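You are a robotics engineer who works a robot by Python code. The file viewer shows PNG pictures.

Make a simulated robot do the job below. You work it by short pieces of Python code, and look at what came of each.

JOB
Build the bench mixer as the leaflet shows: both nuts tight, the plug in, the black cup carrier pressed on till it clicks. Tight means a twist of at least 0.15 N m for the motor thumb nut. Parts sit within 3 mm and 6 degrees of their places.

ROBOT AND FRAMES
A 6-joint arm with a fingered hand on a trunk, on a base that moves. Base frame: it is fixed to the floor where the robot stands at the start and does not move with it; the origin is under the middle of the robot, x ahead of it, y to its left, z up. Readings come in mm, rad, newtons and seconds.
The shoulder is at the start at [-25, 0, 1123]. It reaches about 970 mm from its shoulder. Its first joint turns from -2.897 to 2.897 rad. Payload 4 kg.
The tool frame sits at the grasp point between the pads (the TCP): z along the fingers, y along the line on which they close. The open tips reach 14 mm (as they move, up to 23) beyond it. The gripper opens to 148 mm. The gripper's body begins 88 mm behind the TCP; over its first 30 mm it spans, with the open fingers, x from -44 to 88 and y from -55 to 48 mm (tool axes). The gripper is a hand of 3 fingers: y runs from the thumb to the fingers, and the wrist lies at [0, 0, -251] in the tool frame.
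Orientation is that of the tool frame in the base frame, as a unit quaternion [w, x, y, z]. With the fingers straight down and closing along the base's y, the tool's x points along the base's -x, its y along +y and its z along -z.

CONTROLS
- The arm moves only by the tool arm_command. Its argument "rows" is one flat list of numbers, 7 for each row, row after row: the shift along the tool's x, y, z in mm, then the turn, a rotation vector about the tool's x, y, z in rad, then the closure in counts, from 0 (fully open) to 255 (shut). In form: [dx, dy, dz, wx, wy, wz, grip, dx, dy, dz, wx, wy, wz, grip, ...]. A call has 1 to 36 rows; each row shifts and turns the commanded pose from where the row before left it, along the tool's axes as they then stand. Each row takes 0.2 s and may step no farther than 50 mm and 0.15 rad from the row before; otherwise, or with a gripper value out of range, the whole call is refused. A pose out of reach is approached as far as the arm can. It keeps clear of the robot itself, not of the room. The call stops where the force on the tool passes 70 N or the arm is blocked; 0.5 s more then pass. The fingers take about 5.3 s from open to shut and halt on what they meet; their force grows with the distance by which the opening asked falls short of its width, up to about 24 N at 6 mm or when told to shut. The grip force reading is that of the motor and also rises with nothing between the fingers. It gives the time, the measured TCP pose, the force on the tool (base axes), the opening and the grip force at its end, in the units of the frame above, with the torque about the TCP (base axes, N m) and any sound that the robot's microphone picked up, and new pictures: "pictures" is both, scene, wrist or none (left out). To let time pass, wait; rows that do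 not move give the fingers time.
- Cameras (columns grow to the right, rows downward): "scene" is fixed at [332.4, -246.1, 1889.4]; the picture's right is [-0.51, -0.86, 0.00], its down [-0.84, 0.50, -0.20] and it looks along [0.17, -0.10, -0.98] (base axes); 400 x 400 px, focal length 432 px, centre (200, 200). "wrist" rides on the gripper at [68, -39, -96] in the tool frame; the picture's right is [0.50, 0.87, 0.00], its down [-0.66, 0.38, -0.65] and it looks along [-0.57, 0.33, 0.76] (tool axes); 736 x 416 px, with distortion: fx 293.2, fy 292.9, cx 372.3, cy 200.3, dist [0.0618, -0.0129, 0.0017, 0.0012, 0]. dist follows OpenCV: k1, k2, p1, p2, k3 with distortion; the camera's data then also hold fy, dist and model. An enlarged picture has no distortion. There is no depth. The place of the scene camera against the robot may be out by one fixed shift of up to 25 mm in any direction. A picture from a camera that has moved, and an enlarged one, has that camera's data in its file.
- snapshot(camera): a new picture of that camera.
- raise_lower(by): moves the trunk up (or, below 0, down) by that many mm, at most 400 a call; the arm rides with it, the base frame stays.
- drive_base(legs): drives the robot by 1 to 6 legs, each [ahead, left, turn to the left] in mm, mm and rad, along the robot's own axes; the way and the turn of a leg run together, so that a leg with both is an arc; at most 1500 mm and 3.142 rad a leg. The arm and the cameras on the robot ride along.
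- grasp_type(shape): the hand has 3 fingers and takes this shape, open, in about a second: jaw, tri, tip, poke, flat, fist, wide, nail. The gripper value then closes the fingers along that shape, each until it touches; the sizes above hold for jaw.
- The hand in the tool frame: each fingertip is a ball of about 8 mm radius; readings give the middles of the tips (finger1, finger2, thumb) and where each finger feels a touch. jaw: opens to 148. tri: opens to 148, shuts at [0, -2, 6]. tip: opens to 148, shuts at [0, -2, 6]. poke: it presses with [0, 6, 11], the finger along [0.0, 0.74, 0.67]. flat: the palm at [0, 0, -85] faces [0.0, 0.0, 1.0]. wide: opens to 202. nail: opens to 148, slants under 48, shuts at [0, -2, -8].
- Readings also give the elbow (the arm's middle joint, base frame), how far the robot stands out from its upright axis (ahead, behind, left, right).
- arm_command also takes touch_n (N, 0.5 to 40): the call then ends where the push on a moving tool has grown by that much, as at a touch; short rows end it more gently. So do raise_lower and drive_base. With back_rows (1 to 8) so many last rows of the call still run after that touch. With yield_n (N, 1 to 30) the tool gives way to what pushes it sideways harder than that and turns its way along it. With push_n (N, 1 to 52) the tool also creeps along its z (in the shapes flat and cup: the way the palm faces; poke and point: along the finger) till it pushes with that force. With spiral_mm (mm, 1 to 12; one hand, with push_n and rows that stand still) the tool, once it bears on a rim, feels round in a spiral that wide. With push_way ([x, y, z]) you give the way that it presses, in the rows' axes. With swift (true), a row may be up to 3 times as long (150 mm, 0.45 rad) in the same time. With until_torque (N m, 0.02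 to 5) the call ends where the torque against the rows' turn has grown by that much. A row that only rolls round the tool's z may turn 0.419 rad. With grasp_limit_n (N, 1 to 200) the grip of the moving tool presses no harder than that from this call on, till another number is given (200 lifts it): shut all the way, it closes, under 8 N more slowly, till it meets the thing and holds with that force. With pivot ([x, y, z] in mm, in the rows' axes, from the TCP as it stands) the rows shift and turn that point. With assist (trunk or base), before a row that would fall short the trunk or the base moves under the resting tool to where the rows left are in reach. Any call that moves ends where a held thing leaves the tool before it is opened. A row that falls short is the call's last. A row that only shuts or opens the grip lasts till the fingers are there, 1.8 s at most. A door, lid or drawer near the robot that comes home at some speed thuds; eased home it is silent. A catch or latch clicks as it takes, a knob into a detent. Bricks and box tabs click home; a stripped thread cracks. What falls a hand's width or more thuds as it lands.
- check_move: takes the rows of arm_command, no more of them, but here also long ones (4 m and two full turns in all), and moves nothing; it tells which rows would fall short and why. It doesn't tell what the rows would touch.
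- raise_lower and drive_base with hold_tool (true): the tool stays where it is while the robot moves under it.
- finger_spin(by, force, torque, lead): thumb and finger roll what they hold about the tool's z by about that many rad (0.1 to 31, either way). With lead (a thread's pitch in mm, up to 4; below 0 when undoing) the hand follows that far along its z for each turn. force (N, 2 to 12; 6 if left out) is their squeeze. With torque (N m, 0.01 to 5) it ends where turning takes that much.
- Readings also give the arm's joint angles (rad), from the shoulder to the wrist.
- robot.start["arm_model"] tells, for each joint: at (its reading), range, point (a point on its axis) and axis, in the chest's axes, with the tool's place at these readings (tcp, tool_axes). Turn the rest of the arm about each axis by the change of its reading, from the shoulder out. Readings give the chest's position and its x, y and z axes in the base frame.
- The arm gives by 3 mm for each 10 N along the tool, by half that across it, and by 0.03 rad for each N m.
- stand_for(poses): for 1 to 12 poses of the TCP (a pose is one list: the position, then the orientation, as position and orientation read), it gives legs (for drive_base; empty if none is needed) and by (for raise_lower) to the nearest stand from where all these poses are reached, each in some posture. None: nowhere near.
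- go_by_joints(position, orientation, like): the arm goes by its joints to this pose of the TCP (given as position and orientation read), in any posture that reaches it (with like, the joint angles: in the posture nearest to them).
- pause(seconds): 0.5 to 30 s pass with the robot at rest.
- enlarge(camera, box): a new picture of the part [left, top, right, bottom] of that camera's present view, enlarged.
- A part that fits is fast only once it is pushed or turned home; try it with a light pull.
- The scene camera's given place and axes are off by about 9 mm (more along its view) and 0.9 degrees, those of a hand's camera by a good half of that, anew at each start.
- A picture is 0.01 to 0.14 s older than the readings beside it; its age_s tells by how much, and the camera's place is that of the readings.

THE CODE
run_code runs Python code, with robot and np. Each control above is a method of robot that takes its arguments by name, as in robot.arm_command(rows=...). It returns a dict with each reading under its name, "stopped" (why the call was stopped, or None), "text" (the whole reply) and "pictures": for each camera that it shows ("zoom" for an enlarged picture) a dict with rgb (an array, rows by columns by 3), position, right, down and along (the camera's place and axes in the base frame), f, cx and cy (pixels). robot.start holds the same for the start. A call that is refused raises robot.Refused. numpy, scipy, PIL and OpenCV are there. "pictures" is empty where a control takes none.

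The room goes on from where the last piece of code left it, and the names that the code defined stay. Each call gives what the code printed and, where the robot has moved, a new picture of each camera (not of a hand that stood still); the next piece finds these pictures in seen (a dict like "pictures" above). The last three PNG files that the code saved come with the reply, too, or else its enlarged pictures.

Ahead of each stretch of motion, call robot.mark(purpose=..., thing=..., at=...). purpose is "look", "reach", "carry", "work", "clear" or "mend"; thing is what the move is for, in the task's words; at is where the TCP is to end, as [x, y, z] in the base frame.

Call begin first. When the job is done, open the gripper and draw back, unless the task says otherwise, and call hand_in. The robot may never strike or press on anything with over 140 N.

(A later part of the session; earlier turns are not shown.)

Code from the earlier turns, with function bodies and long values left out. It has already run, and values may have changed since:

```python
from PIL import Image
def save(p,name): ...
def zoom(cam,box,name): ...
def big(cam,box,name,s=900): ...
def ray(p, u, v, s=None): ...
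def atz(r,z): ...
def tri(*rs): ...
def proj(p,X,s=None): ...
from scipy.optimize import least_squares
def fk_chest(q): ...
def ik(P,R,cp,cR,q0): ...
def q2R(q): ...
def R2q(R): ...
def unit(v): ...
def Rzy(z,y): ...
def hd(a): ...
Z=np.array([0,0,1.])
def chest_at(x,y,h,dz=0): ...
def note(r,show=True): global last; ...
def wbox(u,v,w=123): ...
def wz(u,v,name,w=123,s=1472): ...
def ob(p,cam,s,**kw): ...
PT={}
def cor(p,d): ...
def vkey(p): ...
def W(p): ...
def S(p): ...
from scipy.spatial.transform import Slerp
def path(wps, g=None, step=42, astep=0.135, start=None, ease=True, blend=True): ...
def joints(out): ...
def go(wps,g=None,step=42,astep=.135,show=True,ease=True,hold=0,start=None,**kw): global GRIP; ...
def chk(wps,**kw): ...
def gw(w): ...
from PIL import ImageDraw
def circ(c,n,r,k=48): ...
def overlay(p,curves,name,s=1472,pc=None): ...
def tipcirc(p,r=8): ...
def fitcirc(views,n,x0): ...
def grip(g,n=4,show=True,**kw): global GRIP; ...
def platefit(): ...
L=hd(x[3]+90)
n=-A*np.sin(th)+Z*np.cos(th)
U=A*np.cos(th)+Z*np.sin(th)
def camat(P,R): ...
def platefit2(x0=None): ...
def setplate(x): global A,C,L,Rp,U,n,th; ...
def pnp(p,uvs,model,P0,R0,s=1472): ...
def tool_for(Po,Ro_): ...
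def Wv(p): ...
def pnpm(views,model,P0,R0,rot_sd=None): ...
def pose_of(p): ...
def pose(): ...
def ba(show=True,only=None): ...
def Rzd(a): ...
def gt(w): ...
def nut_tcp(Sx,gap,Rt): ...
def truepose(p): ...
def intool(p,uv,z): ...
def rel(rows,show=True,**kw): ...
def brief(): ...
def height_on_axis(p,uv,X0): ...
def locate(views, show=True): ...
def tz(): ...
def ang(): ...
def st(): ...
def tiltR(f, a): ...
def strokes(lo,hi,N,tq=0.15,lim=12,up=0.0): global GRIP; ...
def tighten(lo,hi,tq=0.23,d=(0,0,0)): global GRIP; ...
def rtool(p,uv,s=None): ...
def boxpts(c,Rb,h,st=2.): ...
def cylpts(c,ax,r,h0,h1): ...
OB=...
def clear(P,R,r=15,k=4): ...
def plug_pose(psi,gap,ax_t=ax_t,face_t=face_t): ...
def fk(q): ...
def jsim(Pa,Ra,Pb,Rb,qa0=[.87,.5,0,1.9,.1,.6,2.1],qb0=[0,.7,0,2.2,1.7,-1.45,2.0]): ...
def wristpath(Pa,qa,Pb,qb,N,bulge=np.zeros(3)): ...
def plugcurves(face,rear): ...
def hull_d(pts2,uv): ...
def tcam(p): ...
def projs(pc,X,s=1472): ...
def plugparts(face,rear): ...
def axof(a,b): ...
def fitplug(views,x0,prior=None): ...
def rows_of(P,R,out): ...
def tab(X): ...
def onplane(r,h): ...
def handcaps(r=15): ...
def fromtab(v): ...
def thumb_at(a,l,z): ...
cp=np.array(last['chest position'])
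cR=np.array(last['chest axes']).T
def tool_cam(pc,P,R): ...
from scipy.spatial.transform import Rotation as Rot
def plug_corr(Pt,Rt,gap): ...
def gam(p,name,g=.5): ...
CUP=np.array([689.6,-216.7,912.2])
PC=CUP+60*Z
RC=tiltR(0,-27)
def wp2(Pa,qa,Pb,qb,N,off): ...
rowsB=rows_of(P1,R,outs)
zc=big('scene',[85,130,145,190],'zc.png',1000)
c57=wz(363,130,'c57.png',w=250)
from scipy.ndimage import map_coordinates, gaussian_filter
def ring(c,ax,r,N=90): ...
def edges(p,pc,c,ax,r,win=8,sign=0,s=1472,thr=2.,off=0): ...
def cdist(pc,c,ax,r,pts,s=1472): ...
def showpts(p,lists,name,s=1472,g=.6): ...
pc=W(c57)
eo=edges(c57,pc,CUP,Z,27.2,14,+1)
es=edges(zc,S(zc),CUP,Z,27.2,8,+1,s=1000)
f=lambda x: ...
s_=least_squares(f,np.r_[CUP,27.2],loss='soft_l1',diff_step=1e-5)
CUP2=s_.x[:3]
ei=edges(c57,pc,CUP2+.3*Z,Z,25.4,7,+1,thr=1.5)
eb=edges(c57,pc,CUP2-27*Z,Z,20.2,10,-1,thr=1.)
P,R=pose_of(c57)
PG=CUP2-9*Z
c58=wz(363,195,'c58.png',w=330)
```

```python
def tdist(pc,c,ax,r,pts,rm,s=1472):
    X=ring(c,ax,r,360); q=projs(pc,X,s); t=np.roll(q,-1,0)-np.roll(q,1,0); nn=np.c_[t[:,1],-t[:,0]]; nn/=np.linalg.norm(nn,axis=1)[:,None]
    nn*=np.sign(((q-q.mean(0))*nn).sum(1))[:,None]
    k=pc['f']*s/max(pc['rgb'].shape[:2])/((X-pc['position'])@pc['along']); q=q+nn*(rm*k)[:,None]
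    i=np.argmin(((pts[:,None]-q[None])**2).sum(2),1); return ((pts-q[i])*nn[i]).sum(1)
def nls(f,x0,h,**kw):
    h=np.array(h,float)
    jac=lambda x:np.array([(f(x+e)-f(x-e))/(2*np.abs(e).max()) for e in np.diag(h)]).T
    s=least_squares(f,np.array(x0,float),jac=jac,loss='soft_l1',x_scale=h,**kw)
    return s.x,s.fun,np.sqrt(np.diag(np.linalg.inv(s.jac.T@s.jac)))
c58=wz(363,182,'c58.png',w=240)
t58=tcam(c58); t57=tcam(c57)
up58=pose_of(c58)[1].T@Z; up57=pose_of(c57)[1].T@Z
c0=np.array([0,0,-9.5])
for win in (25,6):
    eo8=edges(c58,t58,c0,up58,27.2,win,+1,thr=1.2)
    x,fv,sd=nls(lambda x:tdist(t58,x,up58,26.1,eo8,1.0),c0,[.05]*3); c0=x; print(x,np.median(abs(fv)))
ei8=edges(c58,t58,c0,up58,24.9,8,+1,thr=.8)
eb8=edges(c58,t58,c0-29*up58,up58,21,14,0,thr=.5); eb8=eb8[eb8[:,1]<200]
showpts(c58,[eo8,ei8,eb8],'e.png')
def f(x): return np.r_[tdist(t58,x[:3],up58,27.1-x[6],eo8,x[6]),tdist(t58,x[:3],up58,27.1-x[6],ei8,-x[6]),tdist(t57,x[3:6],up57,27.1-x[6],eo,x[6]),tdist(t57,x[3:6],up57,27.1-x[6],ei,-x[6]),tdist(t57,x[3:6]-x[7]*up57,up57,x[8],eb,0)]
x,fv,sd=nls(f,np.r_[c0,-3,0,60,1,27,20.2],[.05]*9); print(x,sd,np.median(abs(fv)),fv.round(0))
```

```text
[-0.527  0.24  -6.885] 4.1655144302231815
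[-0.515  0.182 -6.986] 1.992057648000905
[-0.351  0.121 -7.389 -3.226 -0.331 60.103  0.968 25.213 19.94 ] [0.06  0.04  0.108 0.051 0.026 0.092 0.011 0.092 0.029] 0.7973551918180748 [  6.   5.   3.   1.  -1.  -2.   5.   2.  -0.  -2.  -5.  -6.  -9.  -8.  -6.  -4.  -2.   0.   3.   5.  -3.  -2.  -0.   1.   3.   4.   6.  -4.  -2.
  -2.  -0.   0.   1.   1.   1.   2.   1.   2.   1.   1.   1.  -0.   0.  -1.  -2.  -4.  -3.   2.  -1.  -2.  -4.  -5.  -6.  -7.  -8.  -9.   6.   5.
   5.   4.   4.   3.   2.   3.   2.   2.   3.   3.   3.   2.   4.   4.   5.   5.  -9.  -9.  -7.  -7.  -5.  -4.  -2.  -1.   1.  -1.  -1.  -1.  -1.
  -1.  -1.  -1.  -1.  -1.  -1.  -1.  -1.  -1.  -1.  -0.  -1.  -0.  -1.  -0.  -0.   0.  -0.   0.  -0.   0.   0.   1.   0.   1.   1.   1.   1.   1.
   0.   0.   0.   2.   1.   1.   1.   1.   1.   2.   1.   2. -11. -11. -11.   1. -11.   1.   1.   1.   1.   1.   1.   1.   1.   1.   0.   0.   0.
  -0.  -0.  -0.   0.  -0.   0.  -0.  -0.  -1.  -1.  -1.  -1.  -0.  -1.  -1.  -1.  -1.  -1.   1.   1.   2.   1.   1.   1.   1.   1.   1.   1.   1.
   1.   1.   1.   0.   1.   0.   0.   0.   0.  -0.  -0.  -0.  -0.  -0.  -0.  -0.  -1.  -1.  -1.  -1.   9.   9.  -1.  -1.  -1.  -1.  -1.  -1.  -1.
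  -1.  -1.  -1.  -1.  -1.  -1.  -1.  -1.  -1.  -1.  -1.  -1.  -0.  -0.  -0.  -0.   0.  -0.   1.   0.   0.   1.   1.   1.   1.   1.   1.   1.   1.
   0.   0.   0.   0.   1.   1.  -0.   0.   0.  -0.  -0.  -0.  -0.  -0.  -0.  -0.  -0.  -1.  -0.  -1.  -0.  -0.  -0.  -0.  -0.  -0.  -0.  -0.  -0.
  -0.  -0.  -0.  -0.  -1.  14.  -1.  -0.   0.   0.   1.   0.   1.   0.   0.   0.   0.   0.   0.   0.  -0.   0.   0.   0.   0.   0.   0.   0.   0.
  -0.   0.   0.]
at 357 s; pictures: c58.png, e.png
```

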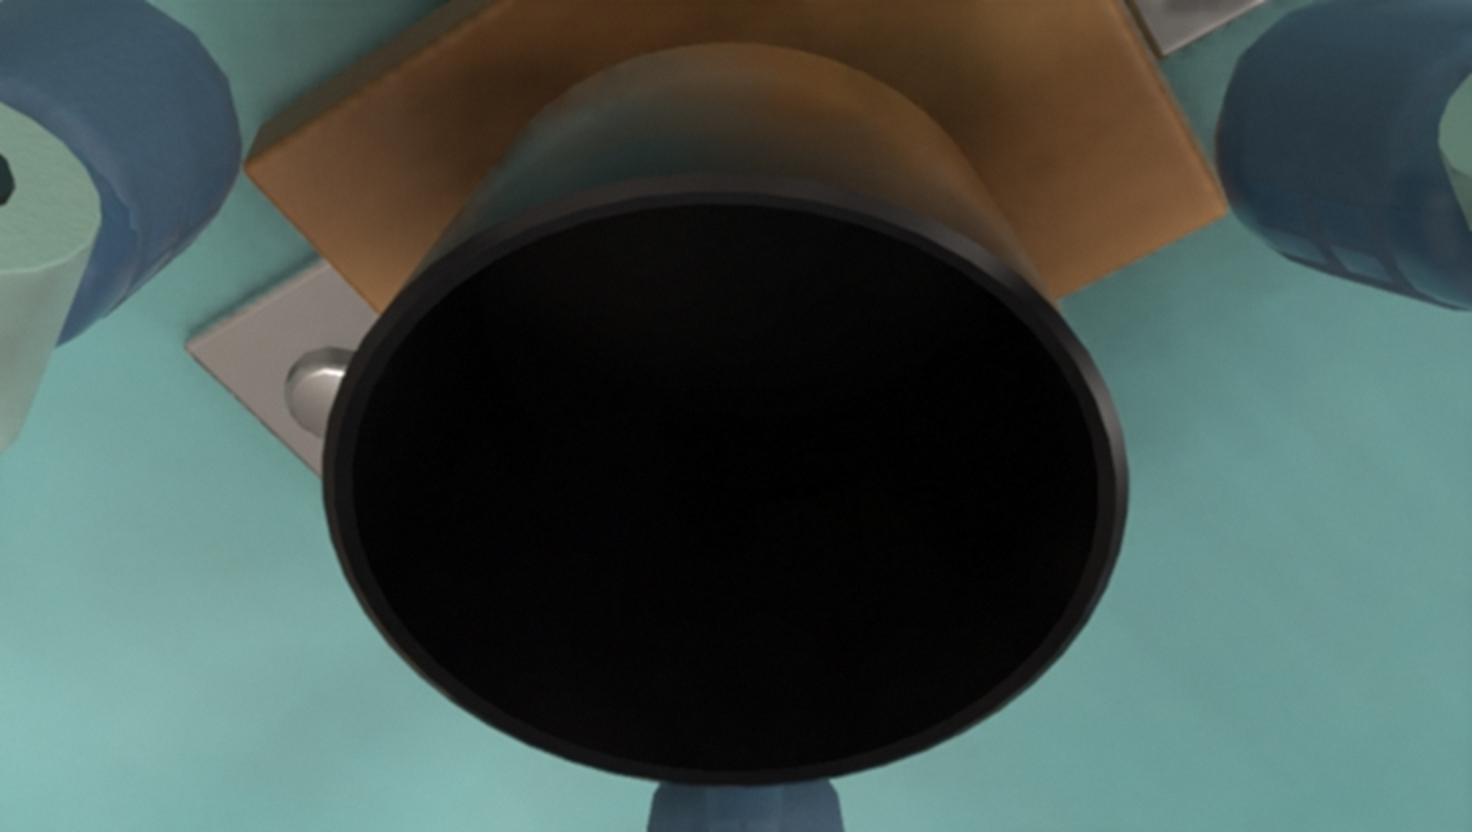

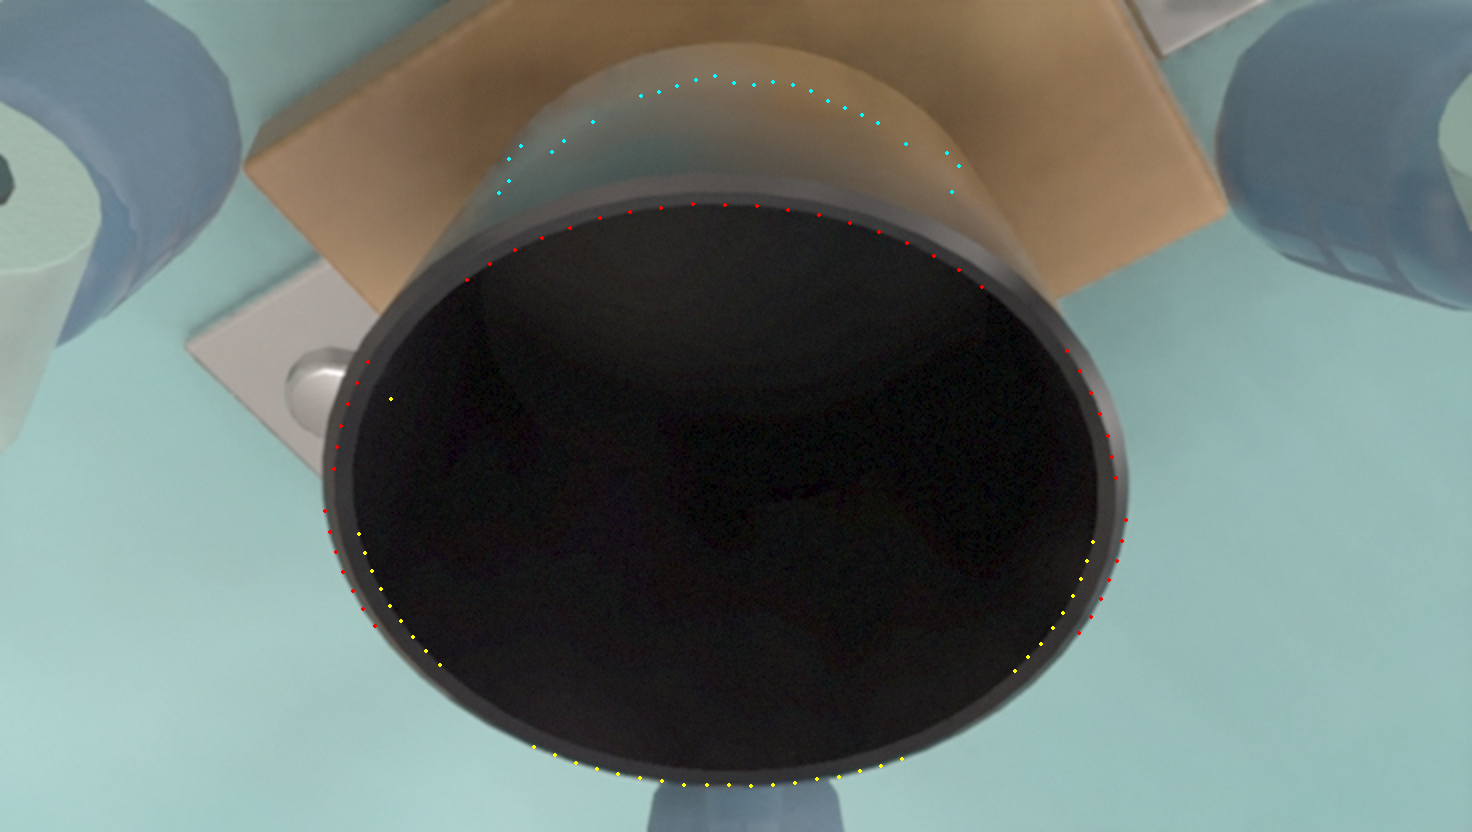

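```python
# inner rim radius from the far view + scene view
ei7=edges(c57,W(c57),CUP2+.5*Z,Z,25.2,9,+1,thr=1.2)
eis=edges(zc,S(zc),CUP+.5*Z,Z,25.2,6,+1,s=1000,thr=1.2)
x,fv,sd=nls(lambda x:np.r_[tdist(W(c57),x[:3],Z,x[3],ei7,0),.3*tdist(S(zc),x[:3],Z,x[3],eis,0,1000)],np.r_[CUP2,25.2],[.05]*4); print(x,np.median(abs(fv[:len(ei7)])))
xs,fv,sd=nls(lambda y:tdist(S(zc),np.r_[y[:2],x[2]],Z,y[2],eis,0,1000),np.r_[CUP[:2],25.2],[.05]*3); print('scene only',xs,np.median(abs(fv)))
RI=x[3]
def upof(a,b): return unit(np.array([a,b,-1.]))
seed=np.array([(353,470),(725,205),(1098,485),(730,769),(467,280),(982,287),(440,665),(1015,671)],float)
c8,fv,sd=nls(lambda x:tdist(t58,x,up58,RI,seed,0),[0,0,-9],[.05]*3); print(c8,fv.round(1))
ei8=edges(c58,t58,c8,up58,RI,6,+1,thr=.5)
c8,fv,sd=nls(lambda x:tdist(t58,x,up58,RI,ei8,0),c8,[.05]*3); print(c8,np.median(abs(fv)),len(ei8))
x8,fv,sd=nls(lambda x:tdist(t58,x[:3],upof(*x[3:]),RI,ei8,0),np.r_[c8,0,0],[.05]*3+[.002]*2); print(x8,sd,np.median(abs(fv)),'pose says',up58)
x7,fv,sd=nls(lambda x:tdist(t57,x[:3],upof(*x[3:]),RI,ei7,0),np.r_[-3,0,60,0,0],[.05]*3+[.002]*2); print(x7,sd,np.median(abs(fv)),'pose says',up57)
bseed=np.array([(740,43),(620,63),(860,72),(545,108),(930,118)],float)
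xb,fv,sd=nls(lambda x:tdist(t58,c8-x[0]*up58,up58,x[1],bseed,0),[30,21],[.05]*2); print(xb,fv)
eb8=edges(c58,t58,c8-xb[0]*up58,up58,xb[1],8,-1,thr=.5); eb8=eb8[eb8[:,1]<125]
xb,fv,sd=nls(lambda x:tdist(t58,c8-x[0]*up58,up58,x[1],eb8,0),xb,[.05]*2); print(xb,fv.round(1))
showpts(c58,[ei8,eb8],'e.png')
```

```text
[ 690.21  -216.088  912.81    25.028] 0.17485206858088095
scene only [ 689.303 -216.719   25.023] 0.13274962411675906
[ 2.075 -1.213 -8.188] [ 0.5 -0.3  0.4 -2.  -0.1 -0.2  0.1  0.3]
[ 2.123 -1.242 -8.224] 0.14658959705492852 90
[ 2.135 -1.248 -8.241 -0.006  0.003] [0.036 0.021 0.051 0.001 0.001] 0.17578105406349204 pose says [-0.005  0.003 -1.   ]
[-3.041 -0.444 59.639  0.006  0.002] [0.069 0.033 0.145 0.003 0.003] 0.14367802792111772 pose says [ 0.007  0.003 -1.   ]
[28.902 21.065] [ 0.1    0.308 -0.522 -0.166  0.239]
[28.61  21.217] [-0.2  0.2  0.1  0.2  0.   0.1 -0.3  0.3 -0.2  0.1 -0.1  0.4 -0.1  0.1 -0.1  0.1 -0.2 -0.  -0.1  0.  -0.1 -0.2 -0. ]
at 357 s; pictures: e.png
```

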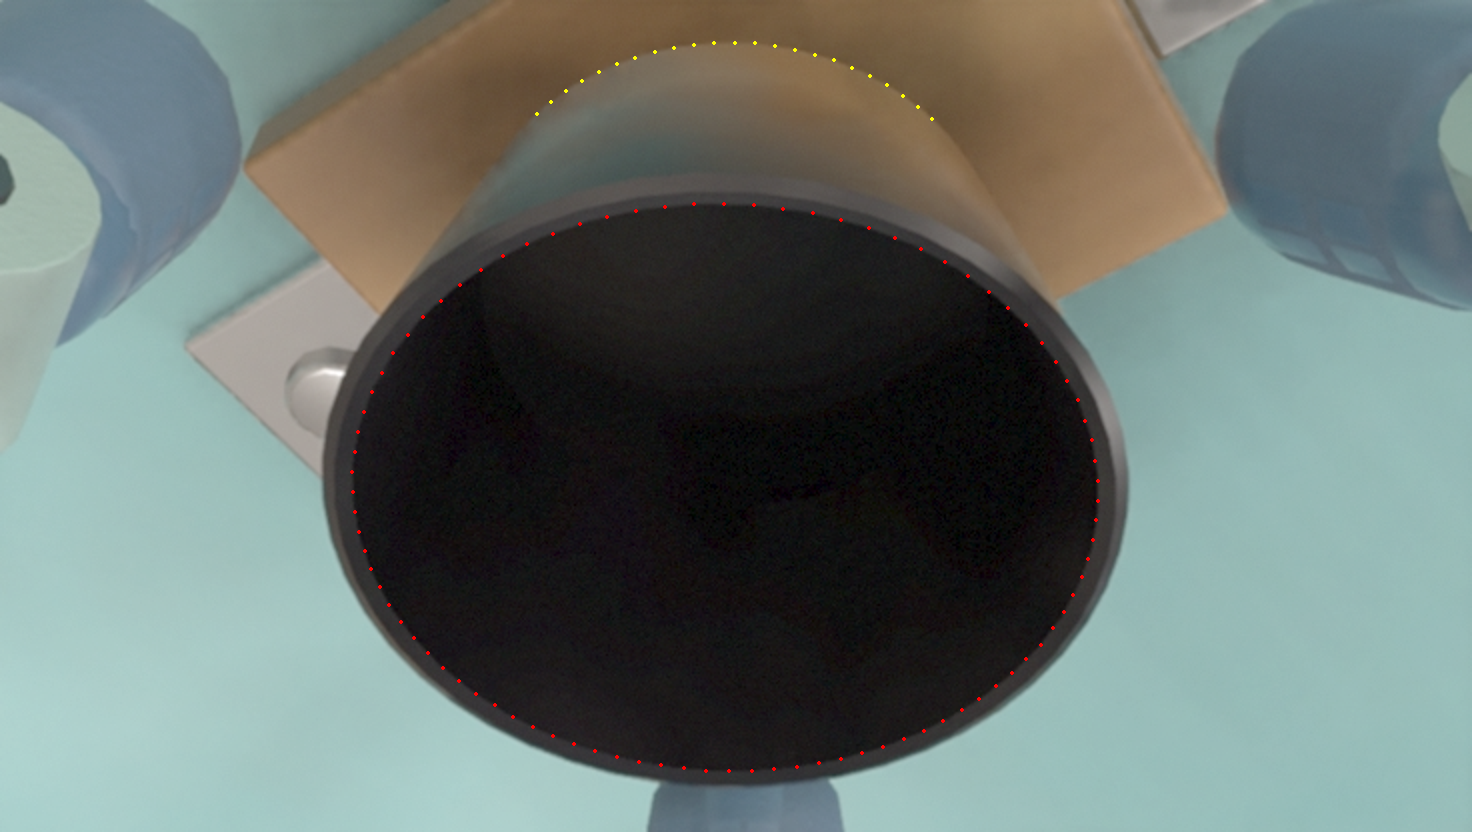

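```python
RI=25.0
def cupfit(p,x0,show=True):
    t=tcam(p); x=np.array(x0,float)
    for win in (9,5,4):
        e=edges(p,t,x[:3],upof(*x[3:]),RI,win,+1,thr=.5)
        x,fv,sd=nls(lambda x:tdist(t,x[:3],upof(*x[3:]),RI,e,0),x,[.05]*3+[.002]*2,f_scale=.5)
    if show: print('cup',x,'med',np.median(abs(fv)).round(2),'n',len(e),'inl',(abs(fv)<1).sum()); showpts(p,[e],'e.png')
    return x
robot.mark(purpose='reach',thing='black cup carrier',at=[float(v) for v in PG])
GRIP=255
r=rel([(1.1,-.6,.4),(1.0,-.6,.4)]+[(0,0,0)]*3,grasp_limit_n=12)
c59=wz(363,182,'c59.png',w=240)
```

```text
time_s: 358.3
position: [690.7, -216.4, 902.5]
orientation: [-0.001, 0.747, -0.665, -0.002]
wrist_force: [-0.5, 0.2, 0.7]
mean force: [0.27, -0.04, -0.04]
torque: [0.02, 0.01, -0.02]
gripper_width: 40.0
grasp_force: 12.1
shape: tip
fingertips: [[26.1, 15.1, 7.6], [-26.5, 15.2, 7.8], [-0.1, -29.0, 7.8]]
touch: [[22.0, 12.0, 3.9], [-21.2, 12.5, 4.9], [0.2, -23.2, 5.8]]
joint angles: [-0.059, 0.499, 0.0, 1.845, -0.005, 0.667, 2.745]
elbow: [457.8, -152.7, 1402.9]
joints allow a turn about the tool's z of: [0.175, -5.76]
trunk travel left (down, up): [-273.0, 44.0]
robot x, y, heading: [238.1, -87.1, -0.346]
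stands out: [561.0, 279.0, 361.0, 260.0]
chest position: [187.3, -68.6, 1125.7]
chest axes: [[0.9328, -0.3343, -0.1344], [0.3374, 0.9414, 0.0], [0.1265, -0.0453, 0.9909]]
at 358 s; pictures: scene, wrist, c59.png
```

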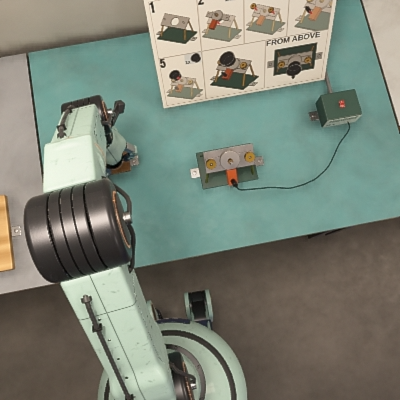

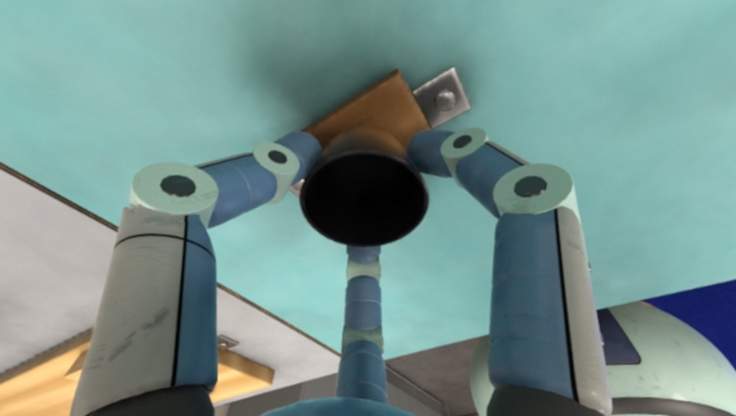

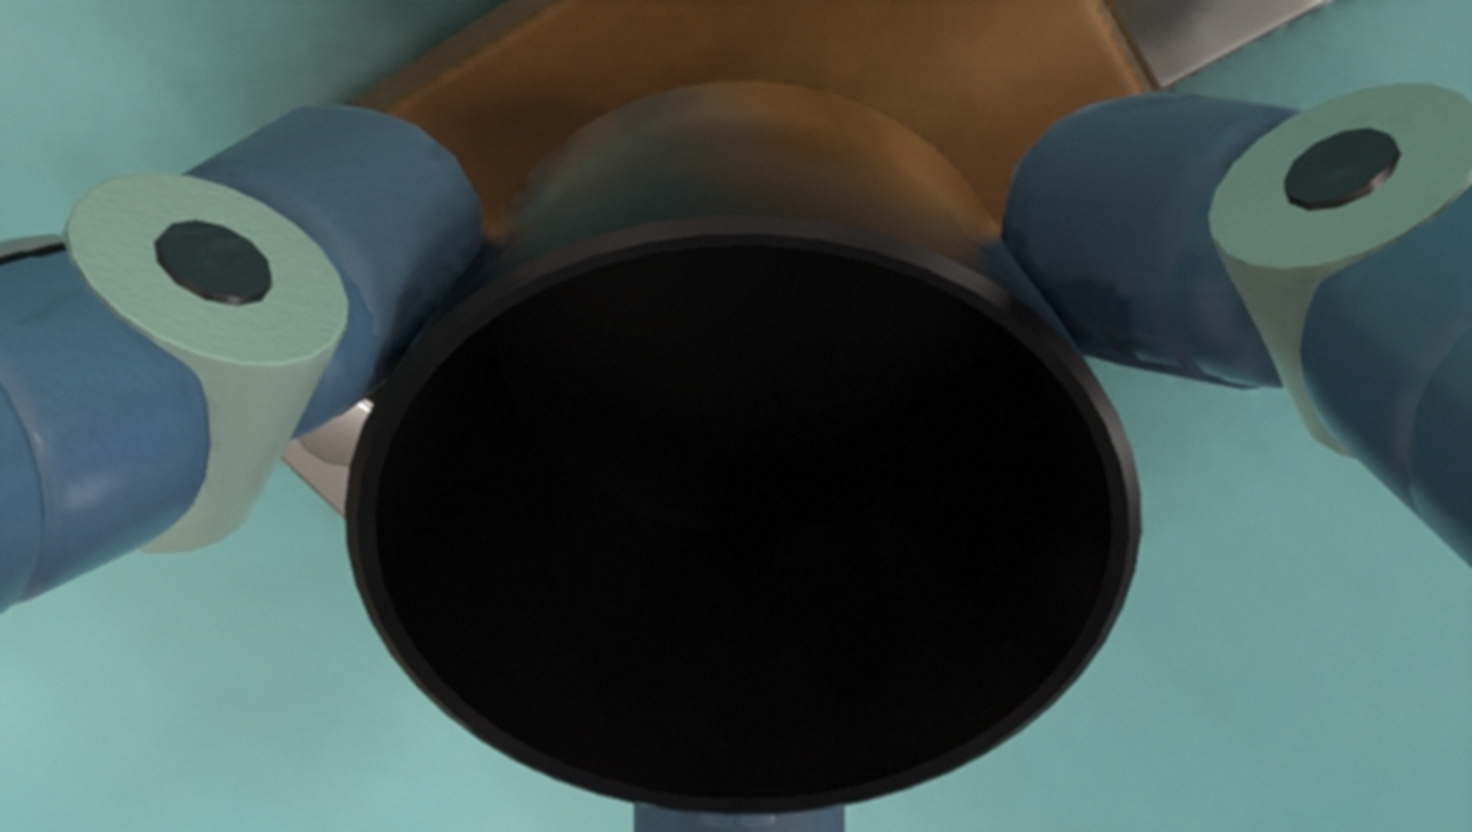

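```python
def cupseed(p,seed):
    t=tcam(p); x,fv,sd=nls(lambda x:tdist(t,x[:3],upof(0,0),RI,np.array(seed,float),0),[0,0,-8],[.05]*3); return np.r_[x,0,0]
xc=cupfit(c59,cupseed(c59,[(376,510),(745,247),(1112,520),(745,797)]))
def cup_pose(xc,h,a=-10):
    up=upof(*xc[3:]); R0_=tiltR(1,a); Q=Rot.from_rotvec(np.cross(R0_@up,n)).as_matrix(); R2=Q@R0_
    return PT['shaft2']+h*n-R2@xc[:3],R2
for h in (85,57,30): print(h,ik(*cup_pose(xc,h),cp,cR,[.8,.2,0,2.3,1.5,.5,.8])[0],clear(*cup_pose(xc,h),r=30),clear(*cup_pose(xc,h),r=42,k=2))
robot.mark(purpose='carry',thing='black cup carrier',at=[float(v) for v in cup_pose(xc,57)[0]])
r=rel([(0,0,-2),(0,0,-4),(0,0,-5),(0,0,-5),(0,0,-5),(0,0,-5)],touch_n=8)
c60=wz(363,182,'c60.png',w=240)
xc=cupfit(c60,xc)
```

```text
cup [ 0.437  1.142 -8.605  0.006  0.012] med 0.24 n 90 inl 90
85 [0.856 0.044 0.    2.391 1.329 0.545 0.998] [(53.7, 'f2d', 'plug'), (59.7, 'f1d', 'plug'), (66.9, 'f2d', 'shaft'), (67.0, 'f1d', 'shaft')] [(54.5, 'f2d', 'plug'), (62.7, 'f1d', 'plug')]
57 [0.811 0.121 0.    2.376 1.46  0.506 0.888] [(33.4, 'f2d', 'plug'), (41.7, 'f1d', 'shaft'), (41.7, 'f2d', 'shaft'), (41.8, 'f1d', 'plug')] [(34.6, 'f2d', 'plug'), (45.7, 'f1d', 'plug')]
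30 [0.771 0.195 0.    2.354 1.589 0.481 0.778] [(22.1, 'f1d', 'shaft'), (22.4, 'f2d', 'shaft'), (23.3, 'thd', 'shaft'), (24.7, 'f2d', 'plug')] [(24.7, 'f1d', 'nutR'), (26.1, 'f2d', 'plug')]
time_s: 360.0
position: [690.5, -217.0, 928.1]
orientation: [-0.002, 0.747, -0.665, -0.002]
wrist_force: [-0.1, -0.3, -0.2]
torque: [0.0, -0.01, 0.02]
gripper_width: 41.9
grasp_force: 12.6
shape: tip
fingertips: [[24.9, 14.7, 6.7], [-25.7, 14.9, 6.3], [-0.1, -26.8, 6.2]]
touch: [[21.2, 12.1, 4.6], [-21.1, 13.4, 5.1], [-0.2, -22.2, 4.8]]
joint angles: [-0.058, 0.454, 0.0, 1.834, -0.003, 0.723, 2.744]
elbow: [443.0, -147.6, 1413.5]
joints allow a turn about the tool's z of: [0.175, -5.76]
trunk travel left (down, up): [-273.0, 44.0]
robot x, y, heading: [238.1, -87.1, -0.346]
stands out: [562.0, 279.0, 361.0, 260.0]
chest position: [187.3, -68.7, 1125.7]
chest axes: [[0.9328, -0.3343, -0.1344], [0.3374, 0.9414, 0.0], [0.1265, -0.0454, 0.9909]]
cup [  0.325   1.239 -10.084   0.058  -0.019] med 0.95 n 51 inl 27
at 360 s; pictures: scene, wrist, c60.png, e.png
```

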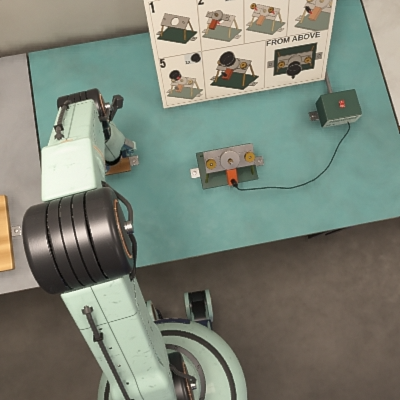

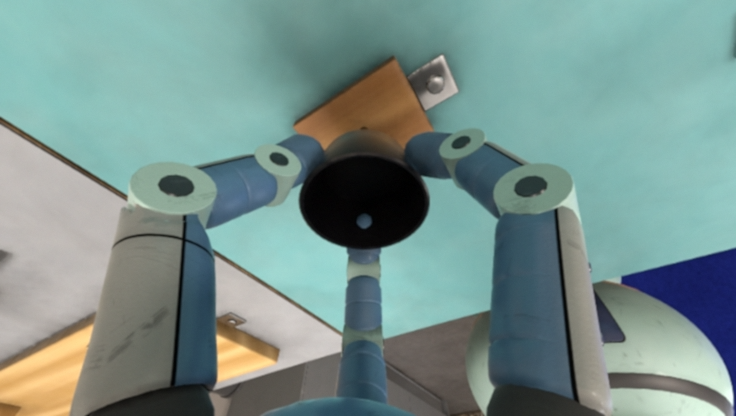

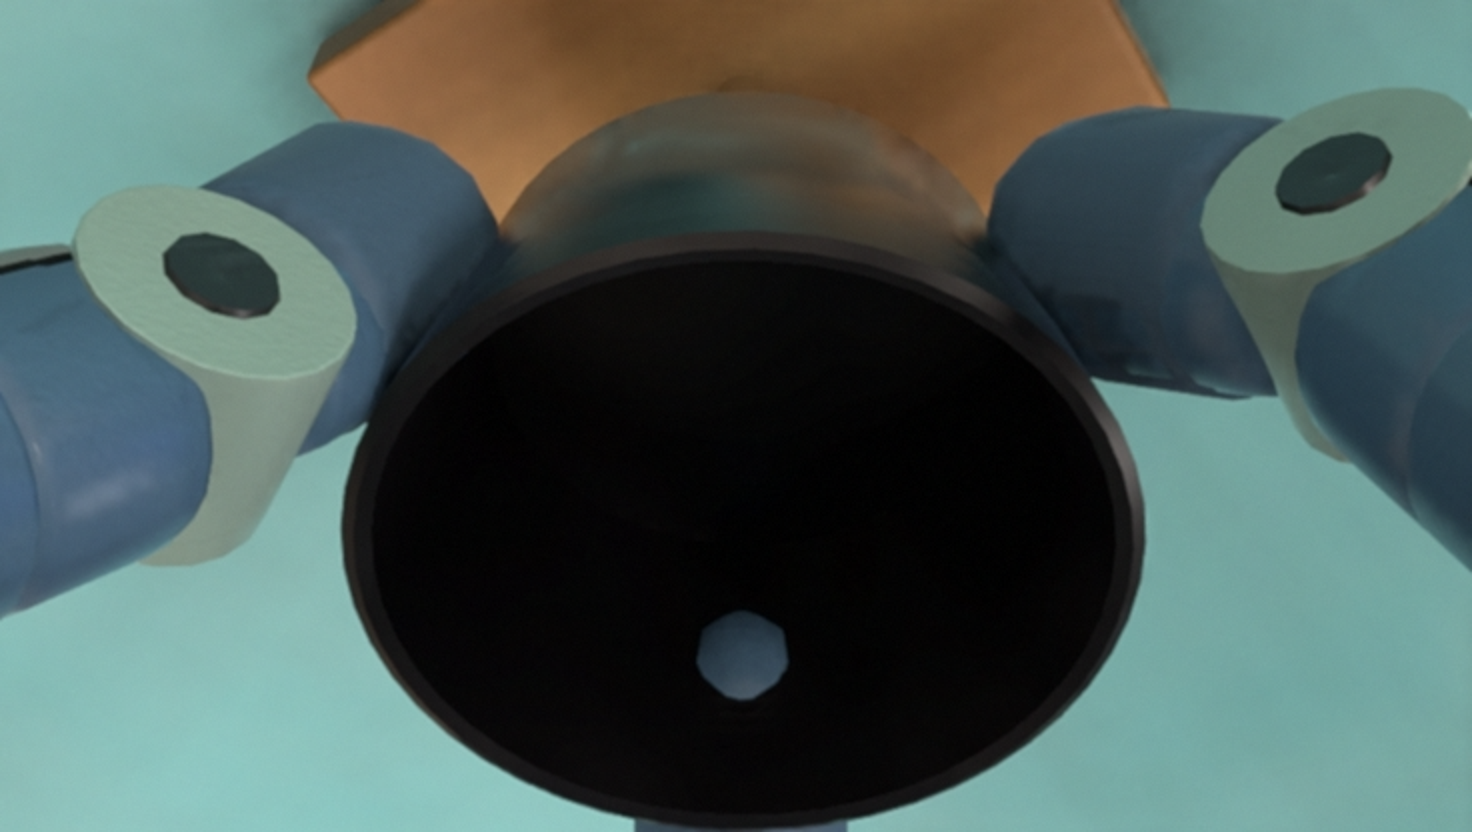

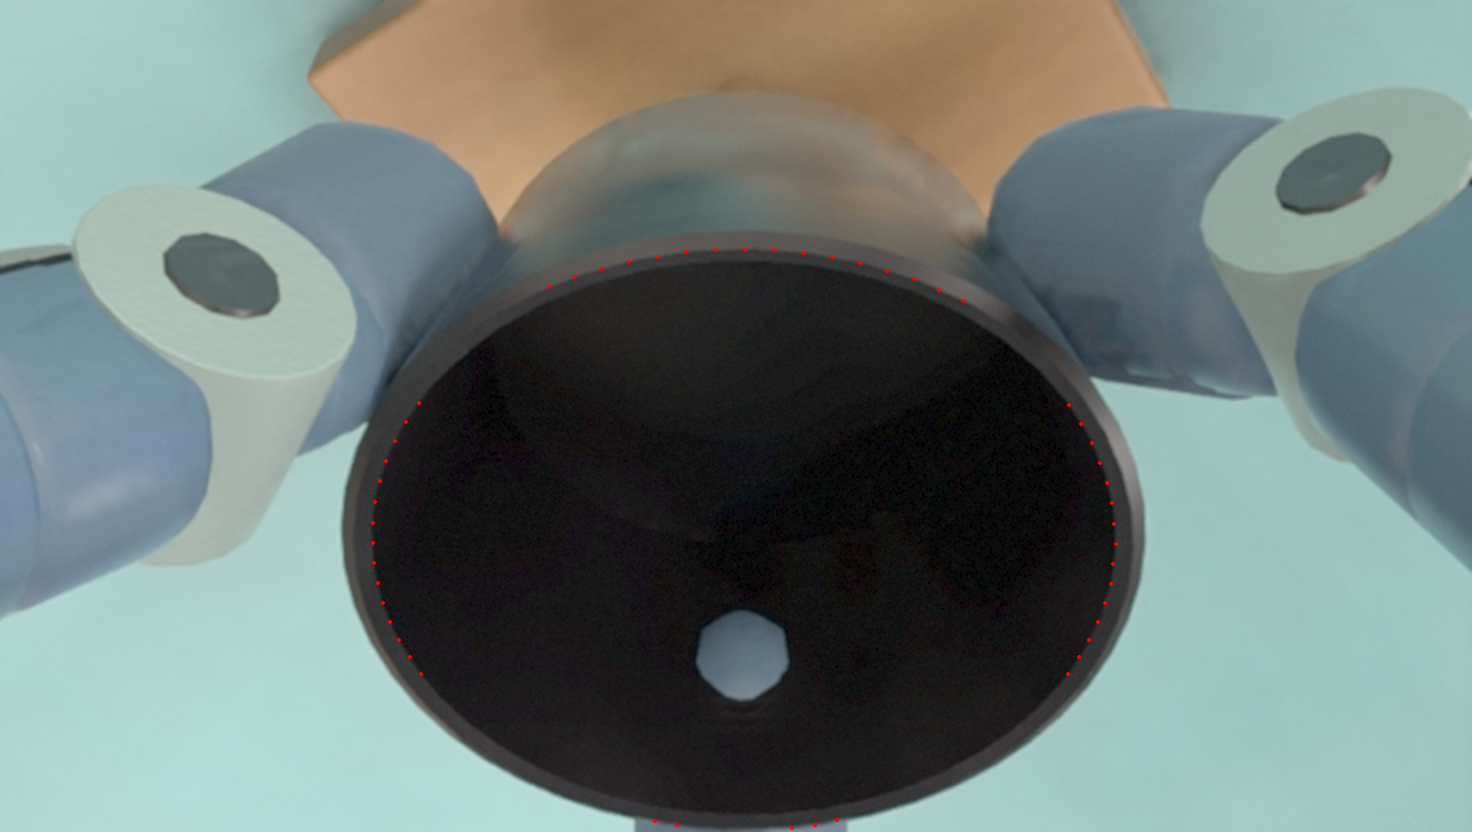

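```python
xc=cupfit(c60,cupseed(c60,[(373,523),(745,262),(1115,540),(745,812)]))
P,R=pose(); Pe,Re=cup_pose(xc,56); Pm,_=cup_pose(xc,74)
sl=Slerp([0,1],Rot.from_matrix([R,Re]))
ctrl=np.array([P,P+np.array([0,0,120.]),Pe+n*45+np.array([45,60,15.]),Pe+n*45,Pe])
from math import comb
bez=lambda t:sum(comb(4,i)*t**i*(1-t)**(4-i)*ctrl[i] for i in range(5))
wps=[(bez(t),sl(np.clip((t-.08)/.8,0,1)).as_matrix()) for t in np.linspace(0,1,21)[1:]]
out,rows=path(wps,None,26,.1)
q=np.array(last['joint angles']); obs=np.vstack([v for k,v in OB.items() if k!='cup'])
for p_,R_ in out:
    q=ik(p_,R_,cp,cR,q)[0]; up=R_@upof(*xc[3:]); c=p_+R_@xc[:3]
    pts=np.vstack([ring(c-43*up,up,7,12),ring(c-29*up,up,21.5,24)])
    print(p_.round(),q.round(2),round(float(np.sqrt(((pts[:,None]-obs[None,::3])**2).sum(2).min())),1))
print(robot.check_move(rows=rows)['text'])
```

```text
cup [  0.443   1.184 -10.226   0.003   0.012] med 0.24 n 90 inl 89
[ 689. -220.  942.] [-0.05  0.43  0.    1.83 -0.    0.75  2.74] 185.5
[ 683. -225.  966.] [-0.04  0.37  0.    1.85 -0.    0.78  2.73] 183.0
[ 671. -235.  987.] [-0.01  0.3   0.    1.9   0.01  0.76  2.71] 169.3
[ 655. -248. 1002.] [0.04 0.23 0.   1.96 0.03 0.72 2.67] 152.7
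[ 637. -263. 1014.] [0.09 0.16 0.   2.02 0.06 0.68 2.62] 135.6
[ 619. -279. 1023.] [0.15 0.11 0.   2.08 0.11 0.64 2.54] 119.0
[ 600. -296. 1029.] [0.22 0.06 0.   2.13 0.17 0.6  2.45] 104.1
[ 581. -313. 1033.] [0.3  0.03 0.   2.18 0.25 0.57 2.32] 89.2
[ 562. -331. 1036.] [ 0.38 -0.    0.    2.23  0.36  0.53  2.18] 76.8
[ 544. -349. 1037.] [ 0.47 -0.02  0.    2.26  0.49  0.51  2.  ] 64.2
[ 526. -368. 1036.] [ 0.57 -0.02  0.    2.3   0.66  0.49  1.78] 57.9
[ 509. -387. 1033.] [ 0.67 -0.01  0.    2.33  0.86  0.48  1.53] 55.9
[ 495. -407. 1026.] [0.76 0.02 0.   2.36 1.13 0.49 1.23] 40.6
[ 490. -425. 1011.] [0.82 0.09 0.   2.38 1.41 0.52 0.93] 25.6
[ 495. -430. 1000.] [0.81 0.13 0.   2.37 1.47 0.51 0.88] 13.8
every row is in reach
fingertips at the last pose, as now bent (base frame): [[480.0, -452.0, 987.0], [491.0, -404.0, 982.0], [519.0, -433.0, 1009.0]]
at 360 s; pictures: scene, wrist, e.png
```

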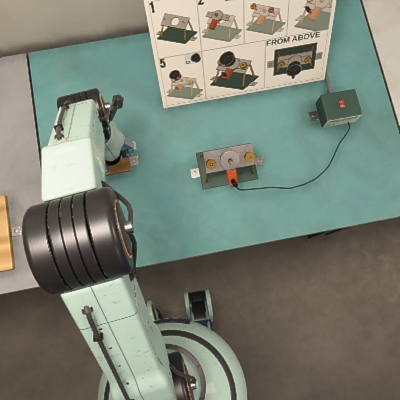

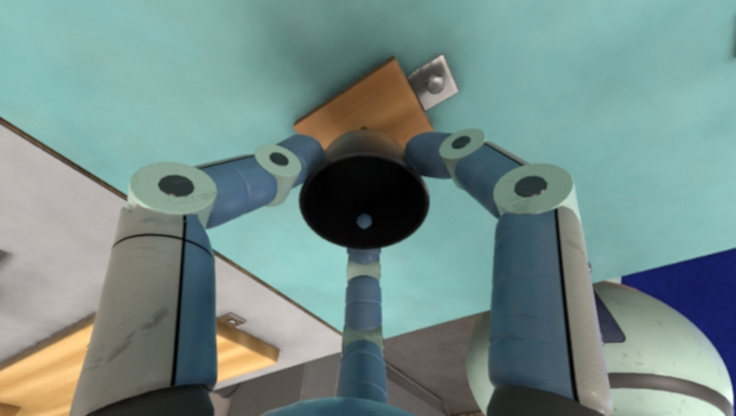

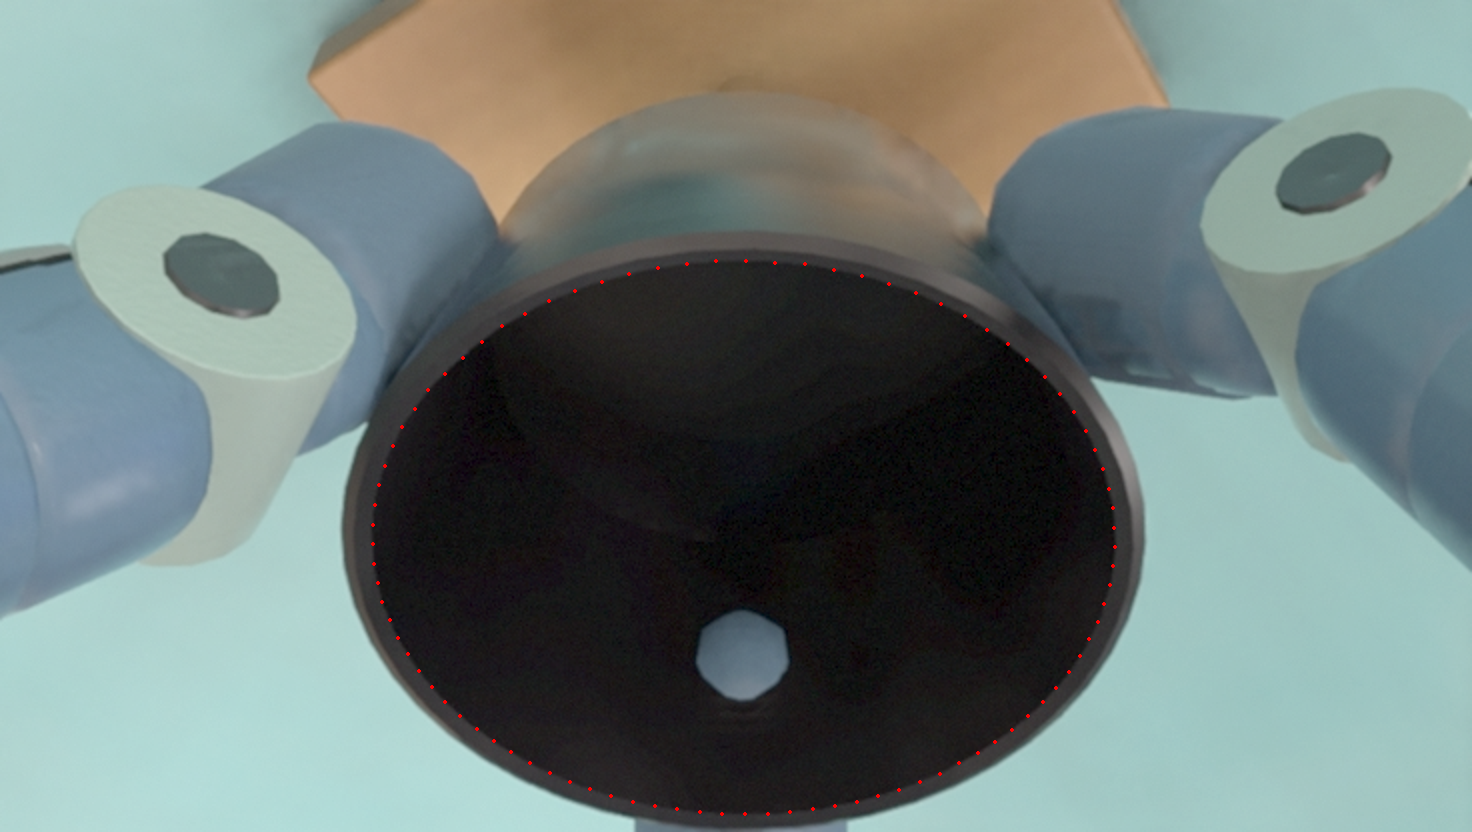

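```python
robot.mark(purpose='carry',thing='black cup carrier',at=[float(v) for v in Pe])
out,rows=path(wps,None,26,.1)
# soften the last steps
o2=out[:-3]; sl2=Slerp([0,1,2,3],Rot.from_matrix([o[1] for o in out[-4:]])); PP=np.array([o[0] for o in out[-4:]])
for t in (.8,1.5,2.1,2.7,3): o2.append((np.array([np.interp(t,[0,1,2,3],PP[:,k]) for k in range(3)]),sl2(t).as_matrix()))
r=note(robot.arm_command(rows=rows_of(P,R,o2),grasp_limit_n=8),True)
c61=wz(363,188,'c61.png',w=240)
s61=wz(363,105,'s61.png',w=330)
```

```text
time_s: 363.9
position: [494.1, -430.1, 998.9]
orientation: [0.149, -0.609, 0.733, -0.264]
wrist_force: [-1.0, 0.5, 0.9]
torque: [-0.03, 0.0, 0.0]
gripper_width: 42.2
grasp_force: 8.4
shape: tip
fingertips: [[24.9, 14.7, 6.7], [-25.1, 13.7, 5.7], [0.1, -28.3, 5.6]]
touch: [[20.5, 10.6, 5.5], [-21.1, 12.7, 5.1], [-0.6, -23.2, 5.1]]
joint angles: [0.806, 0.131, 0.0, 2.374, 1.471, 0.508, 0.876]
elbow: [295.0, -174.0, 1478.3]
joints allow a turn about the tool's z of: [2.094, -3.84]
trunk travel left (down, up): [-273.0, 44.0]
robot x, y, heading: [238.1, -87.1, -0.346]
stands out: [392.0, 279.0, 361.0, 322.0]
chest position: [187.2, -68.6, 1125.7]
chest axes: [[0.9328, -0.3343, -0.1343], [0.3374, 0.9414, 0.0], [0.1264, -0.0453, 0.9909]]
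at 364 s; pictures: scene, wrist, c61.png, s61.png
```

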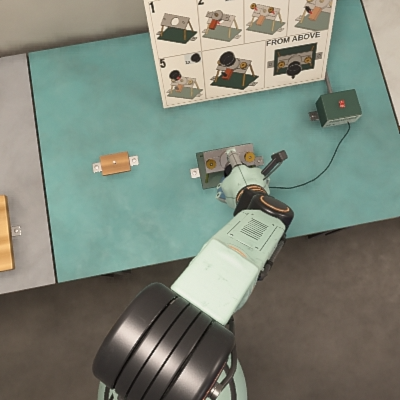

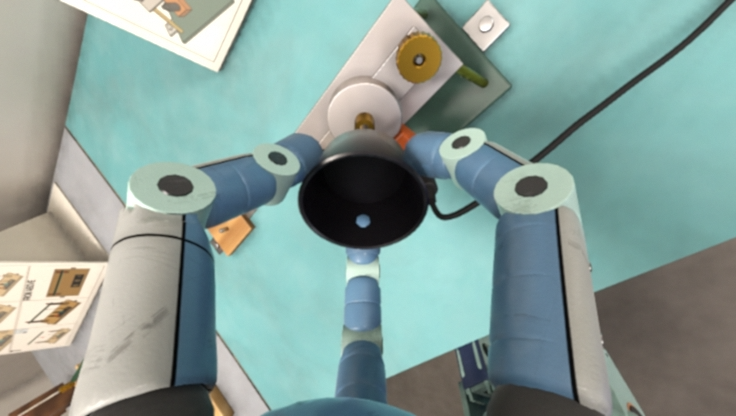

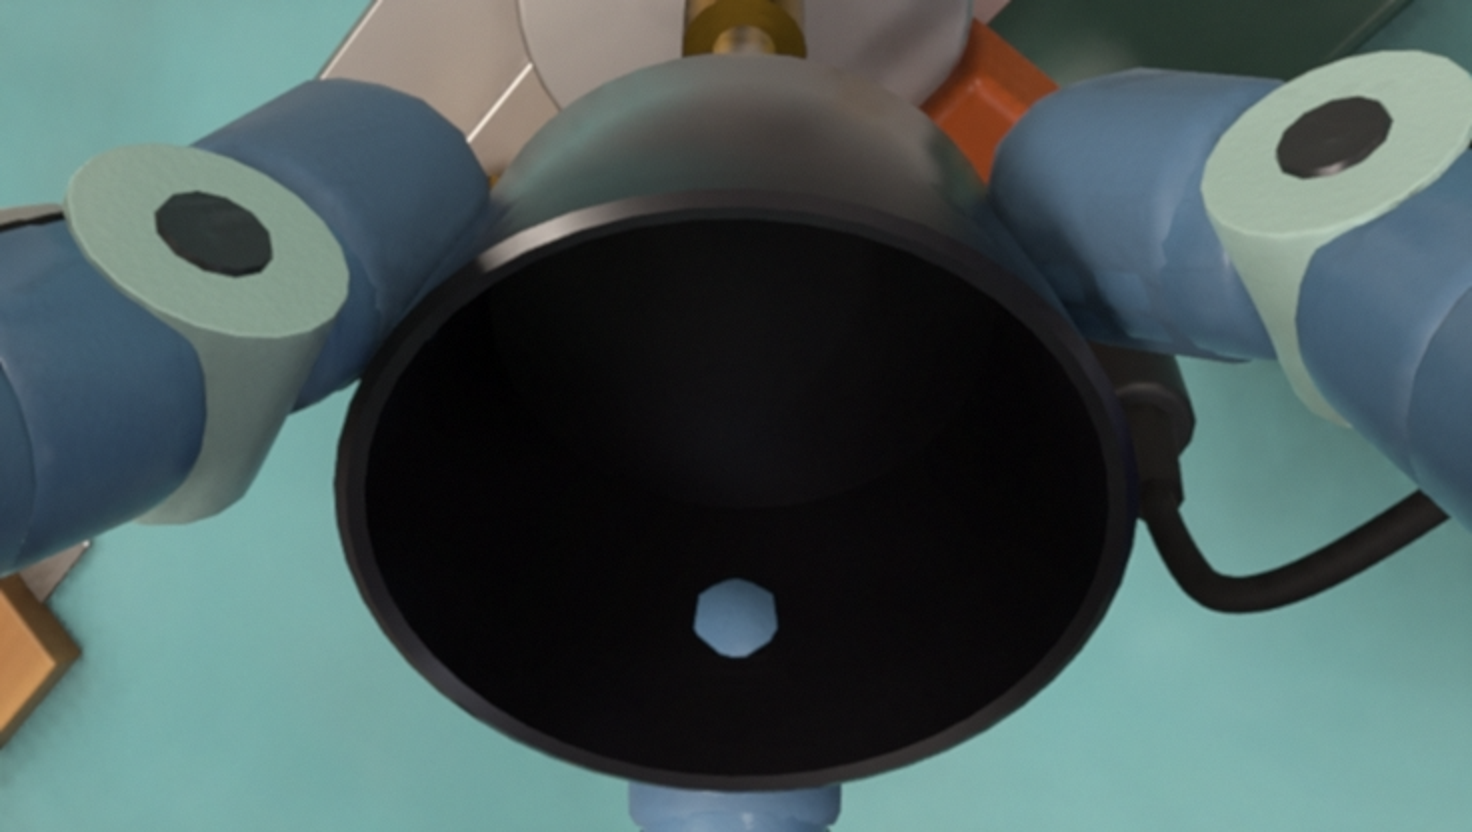

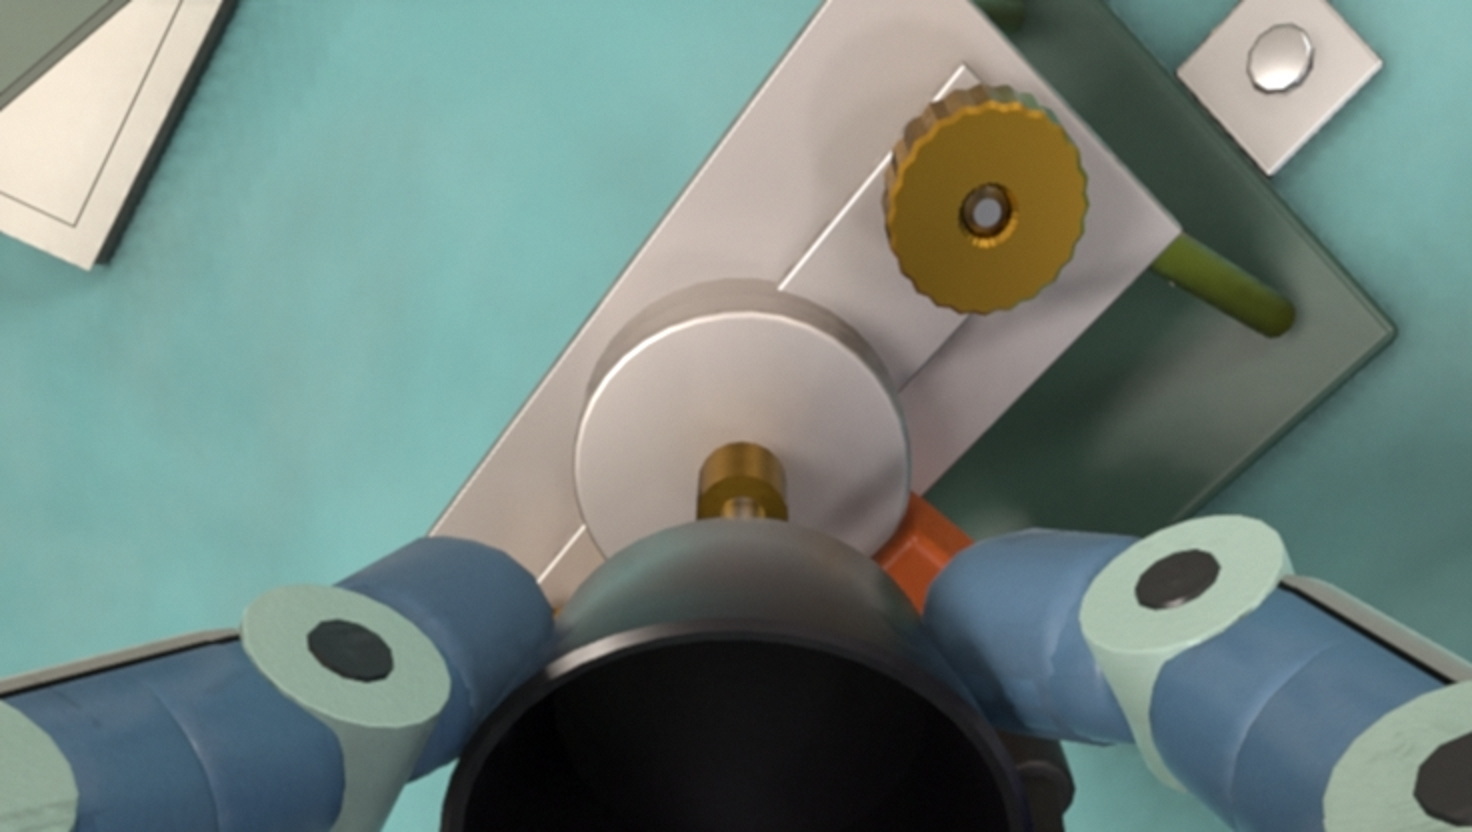

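```python
xc=cupfit(c61,cupseed(c61,[(365,485),(738,220),(1108,495),(738,775)]))
for k in ('stR','pFR','sbR'): print(k,proj(W(s61),PT[k],1472))
Pt,Rt=locate([(s61,dict(stR=(987.5,210),pFR=(1182,232),sbR=(1281,59)))])
def cuprep(Pt,Rt,xc):
    up=Rt@upof(*xc[3:]); d=Pt+Rt@xc[:3]-PT['shaft2']; h=d-42*up
    print('rim',np.round([d@U,d@L,d@n],2),'hub end',np.round([h@U,h@L,h@n],2),'tilt',np.round([up@U,up@L],4))
cuprep(Pt,Rt,xc)
m61=wz(365,105,'m61.png',w=123)
sh=PT['shaft2']
overlay(m61,[circ(sh-11*n,n,6),circ(sh-11*n,n,3),circ(sh-22*n,n,6),circ(sh-22.5*n,n,23.5),[Pt+Rt@(xc[:3]-h*upof(*xc[3:])) for h in (50,100)]],'m61.png',pc=Wv(m61))
```

```text
cup [  0.377   0.647 -10.084   0.004   0.002] med 0.24 n 90 inl 90
stR [984.872 208.643]
pFR [1178.833  227.283]
sbR [1277.521   54.292]
loc res [ 0.3  1.  -0.2 -1.1 -0.5 -1.1 -0.4 -0.2  0.1  0.5 -0.1 -0.5]
rim [-0.73  0.64 54.97] hub end [-1.14  0.75 12.97] tilt [ 0.01  -0.003]
at 364 s; pictures: e.png, m61.png
```

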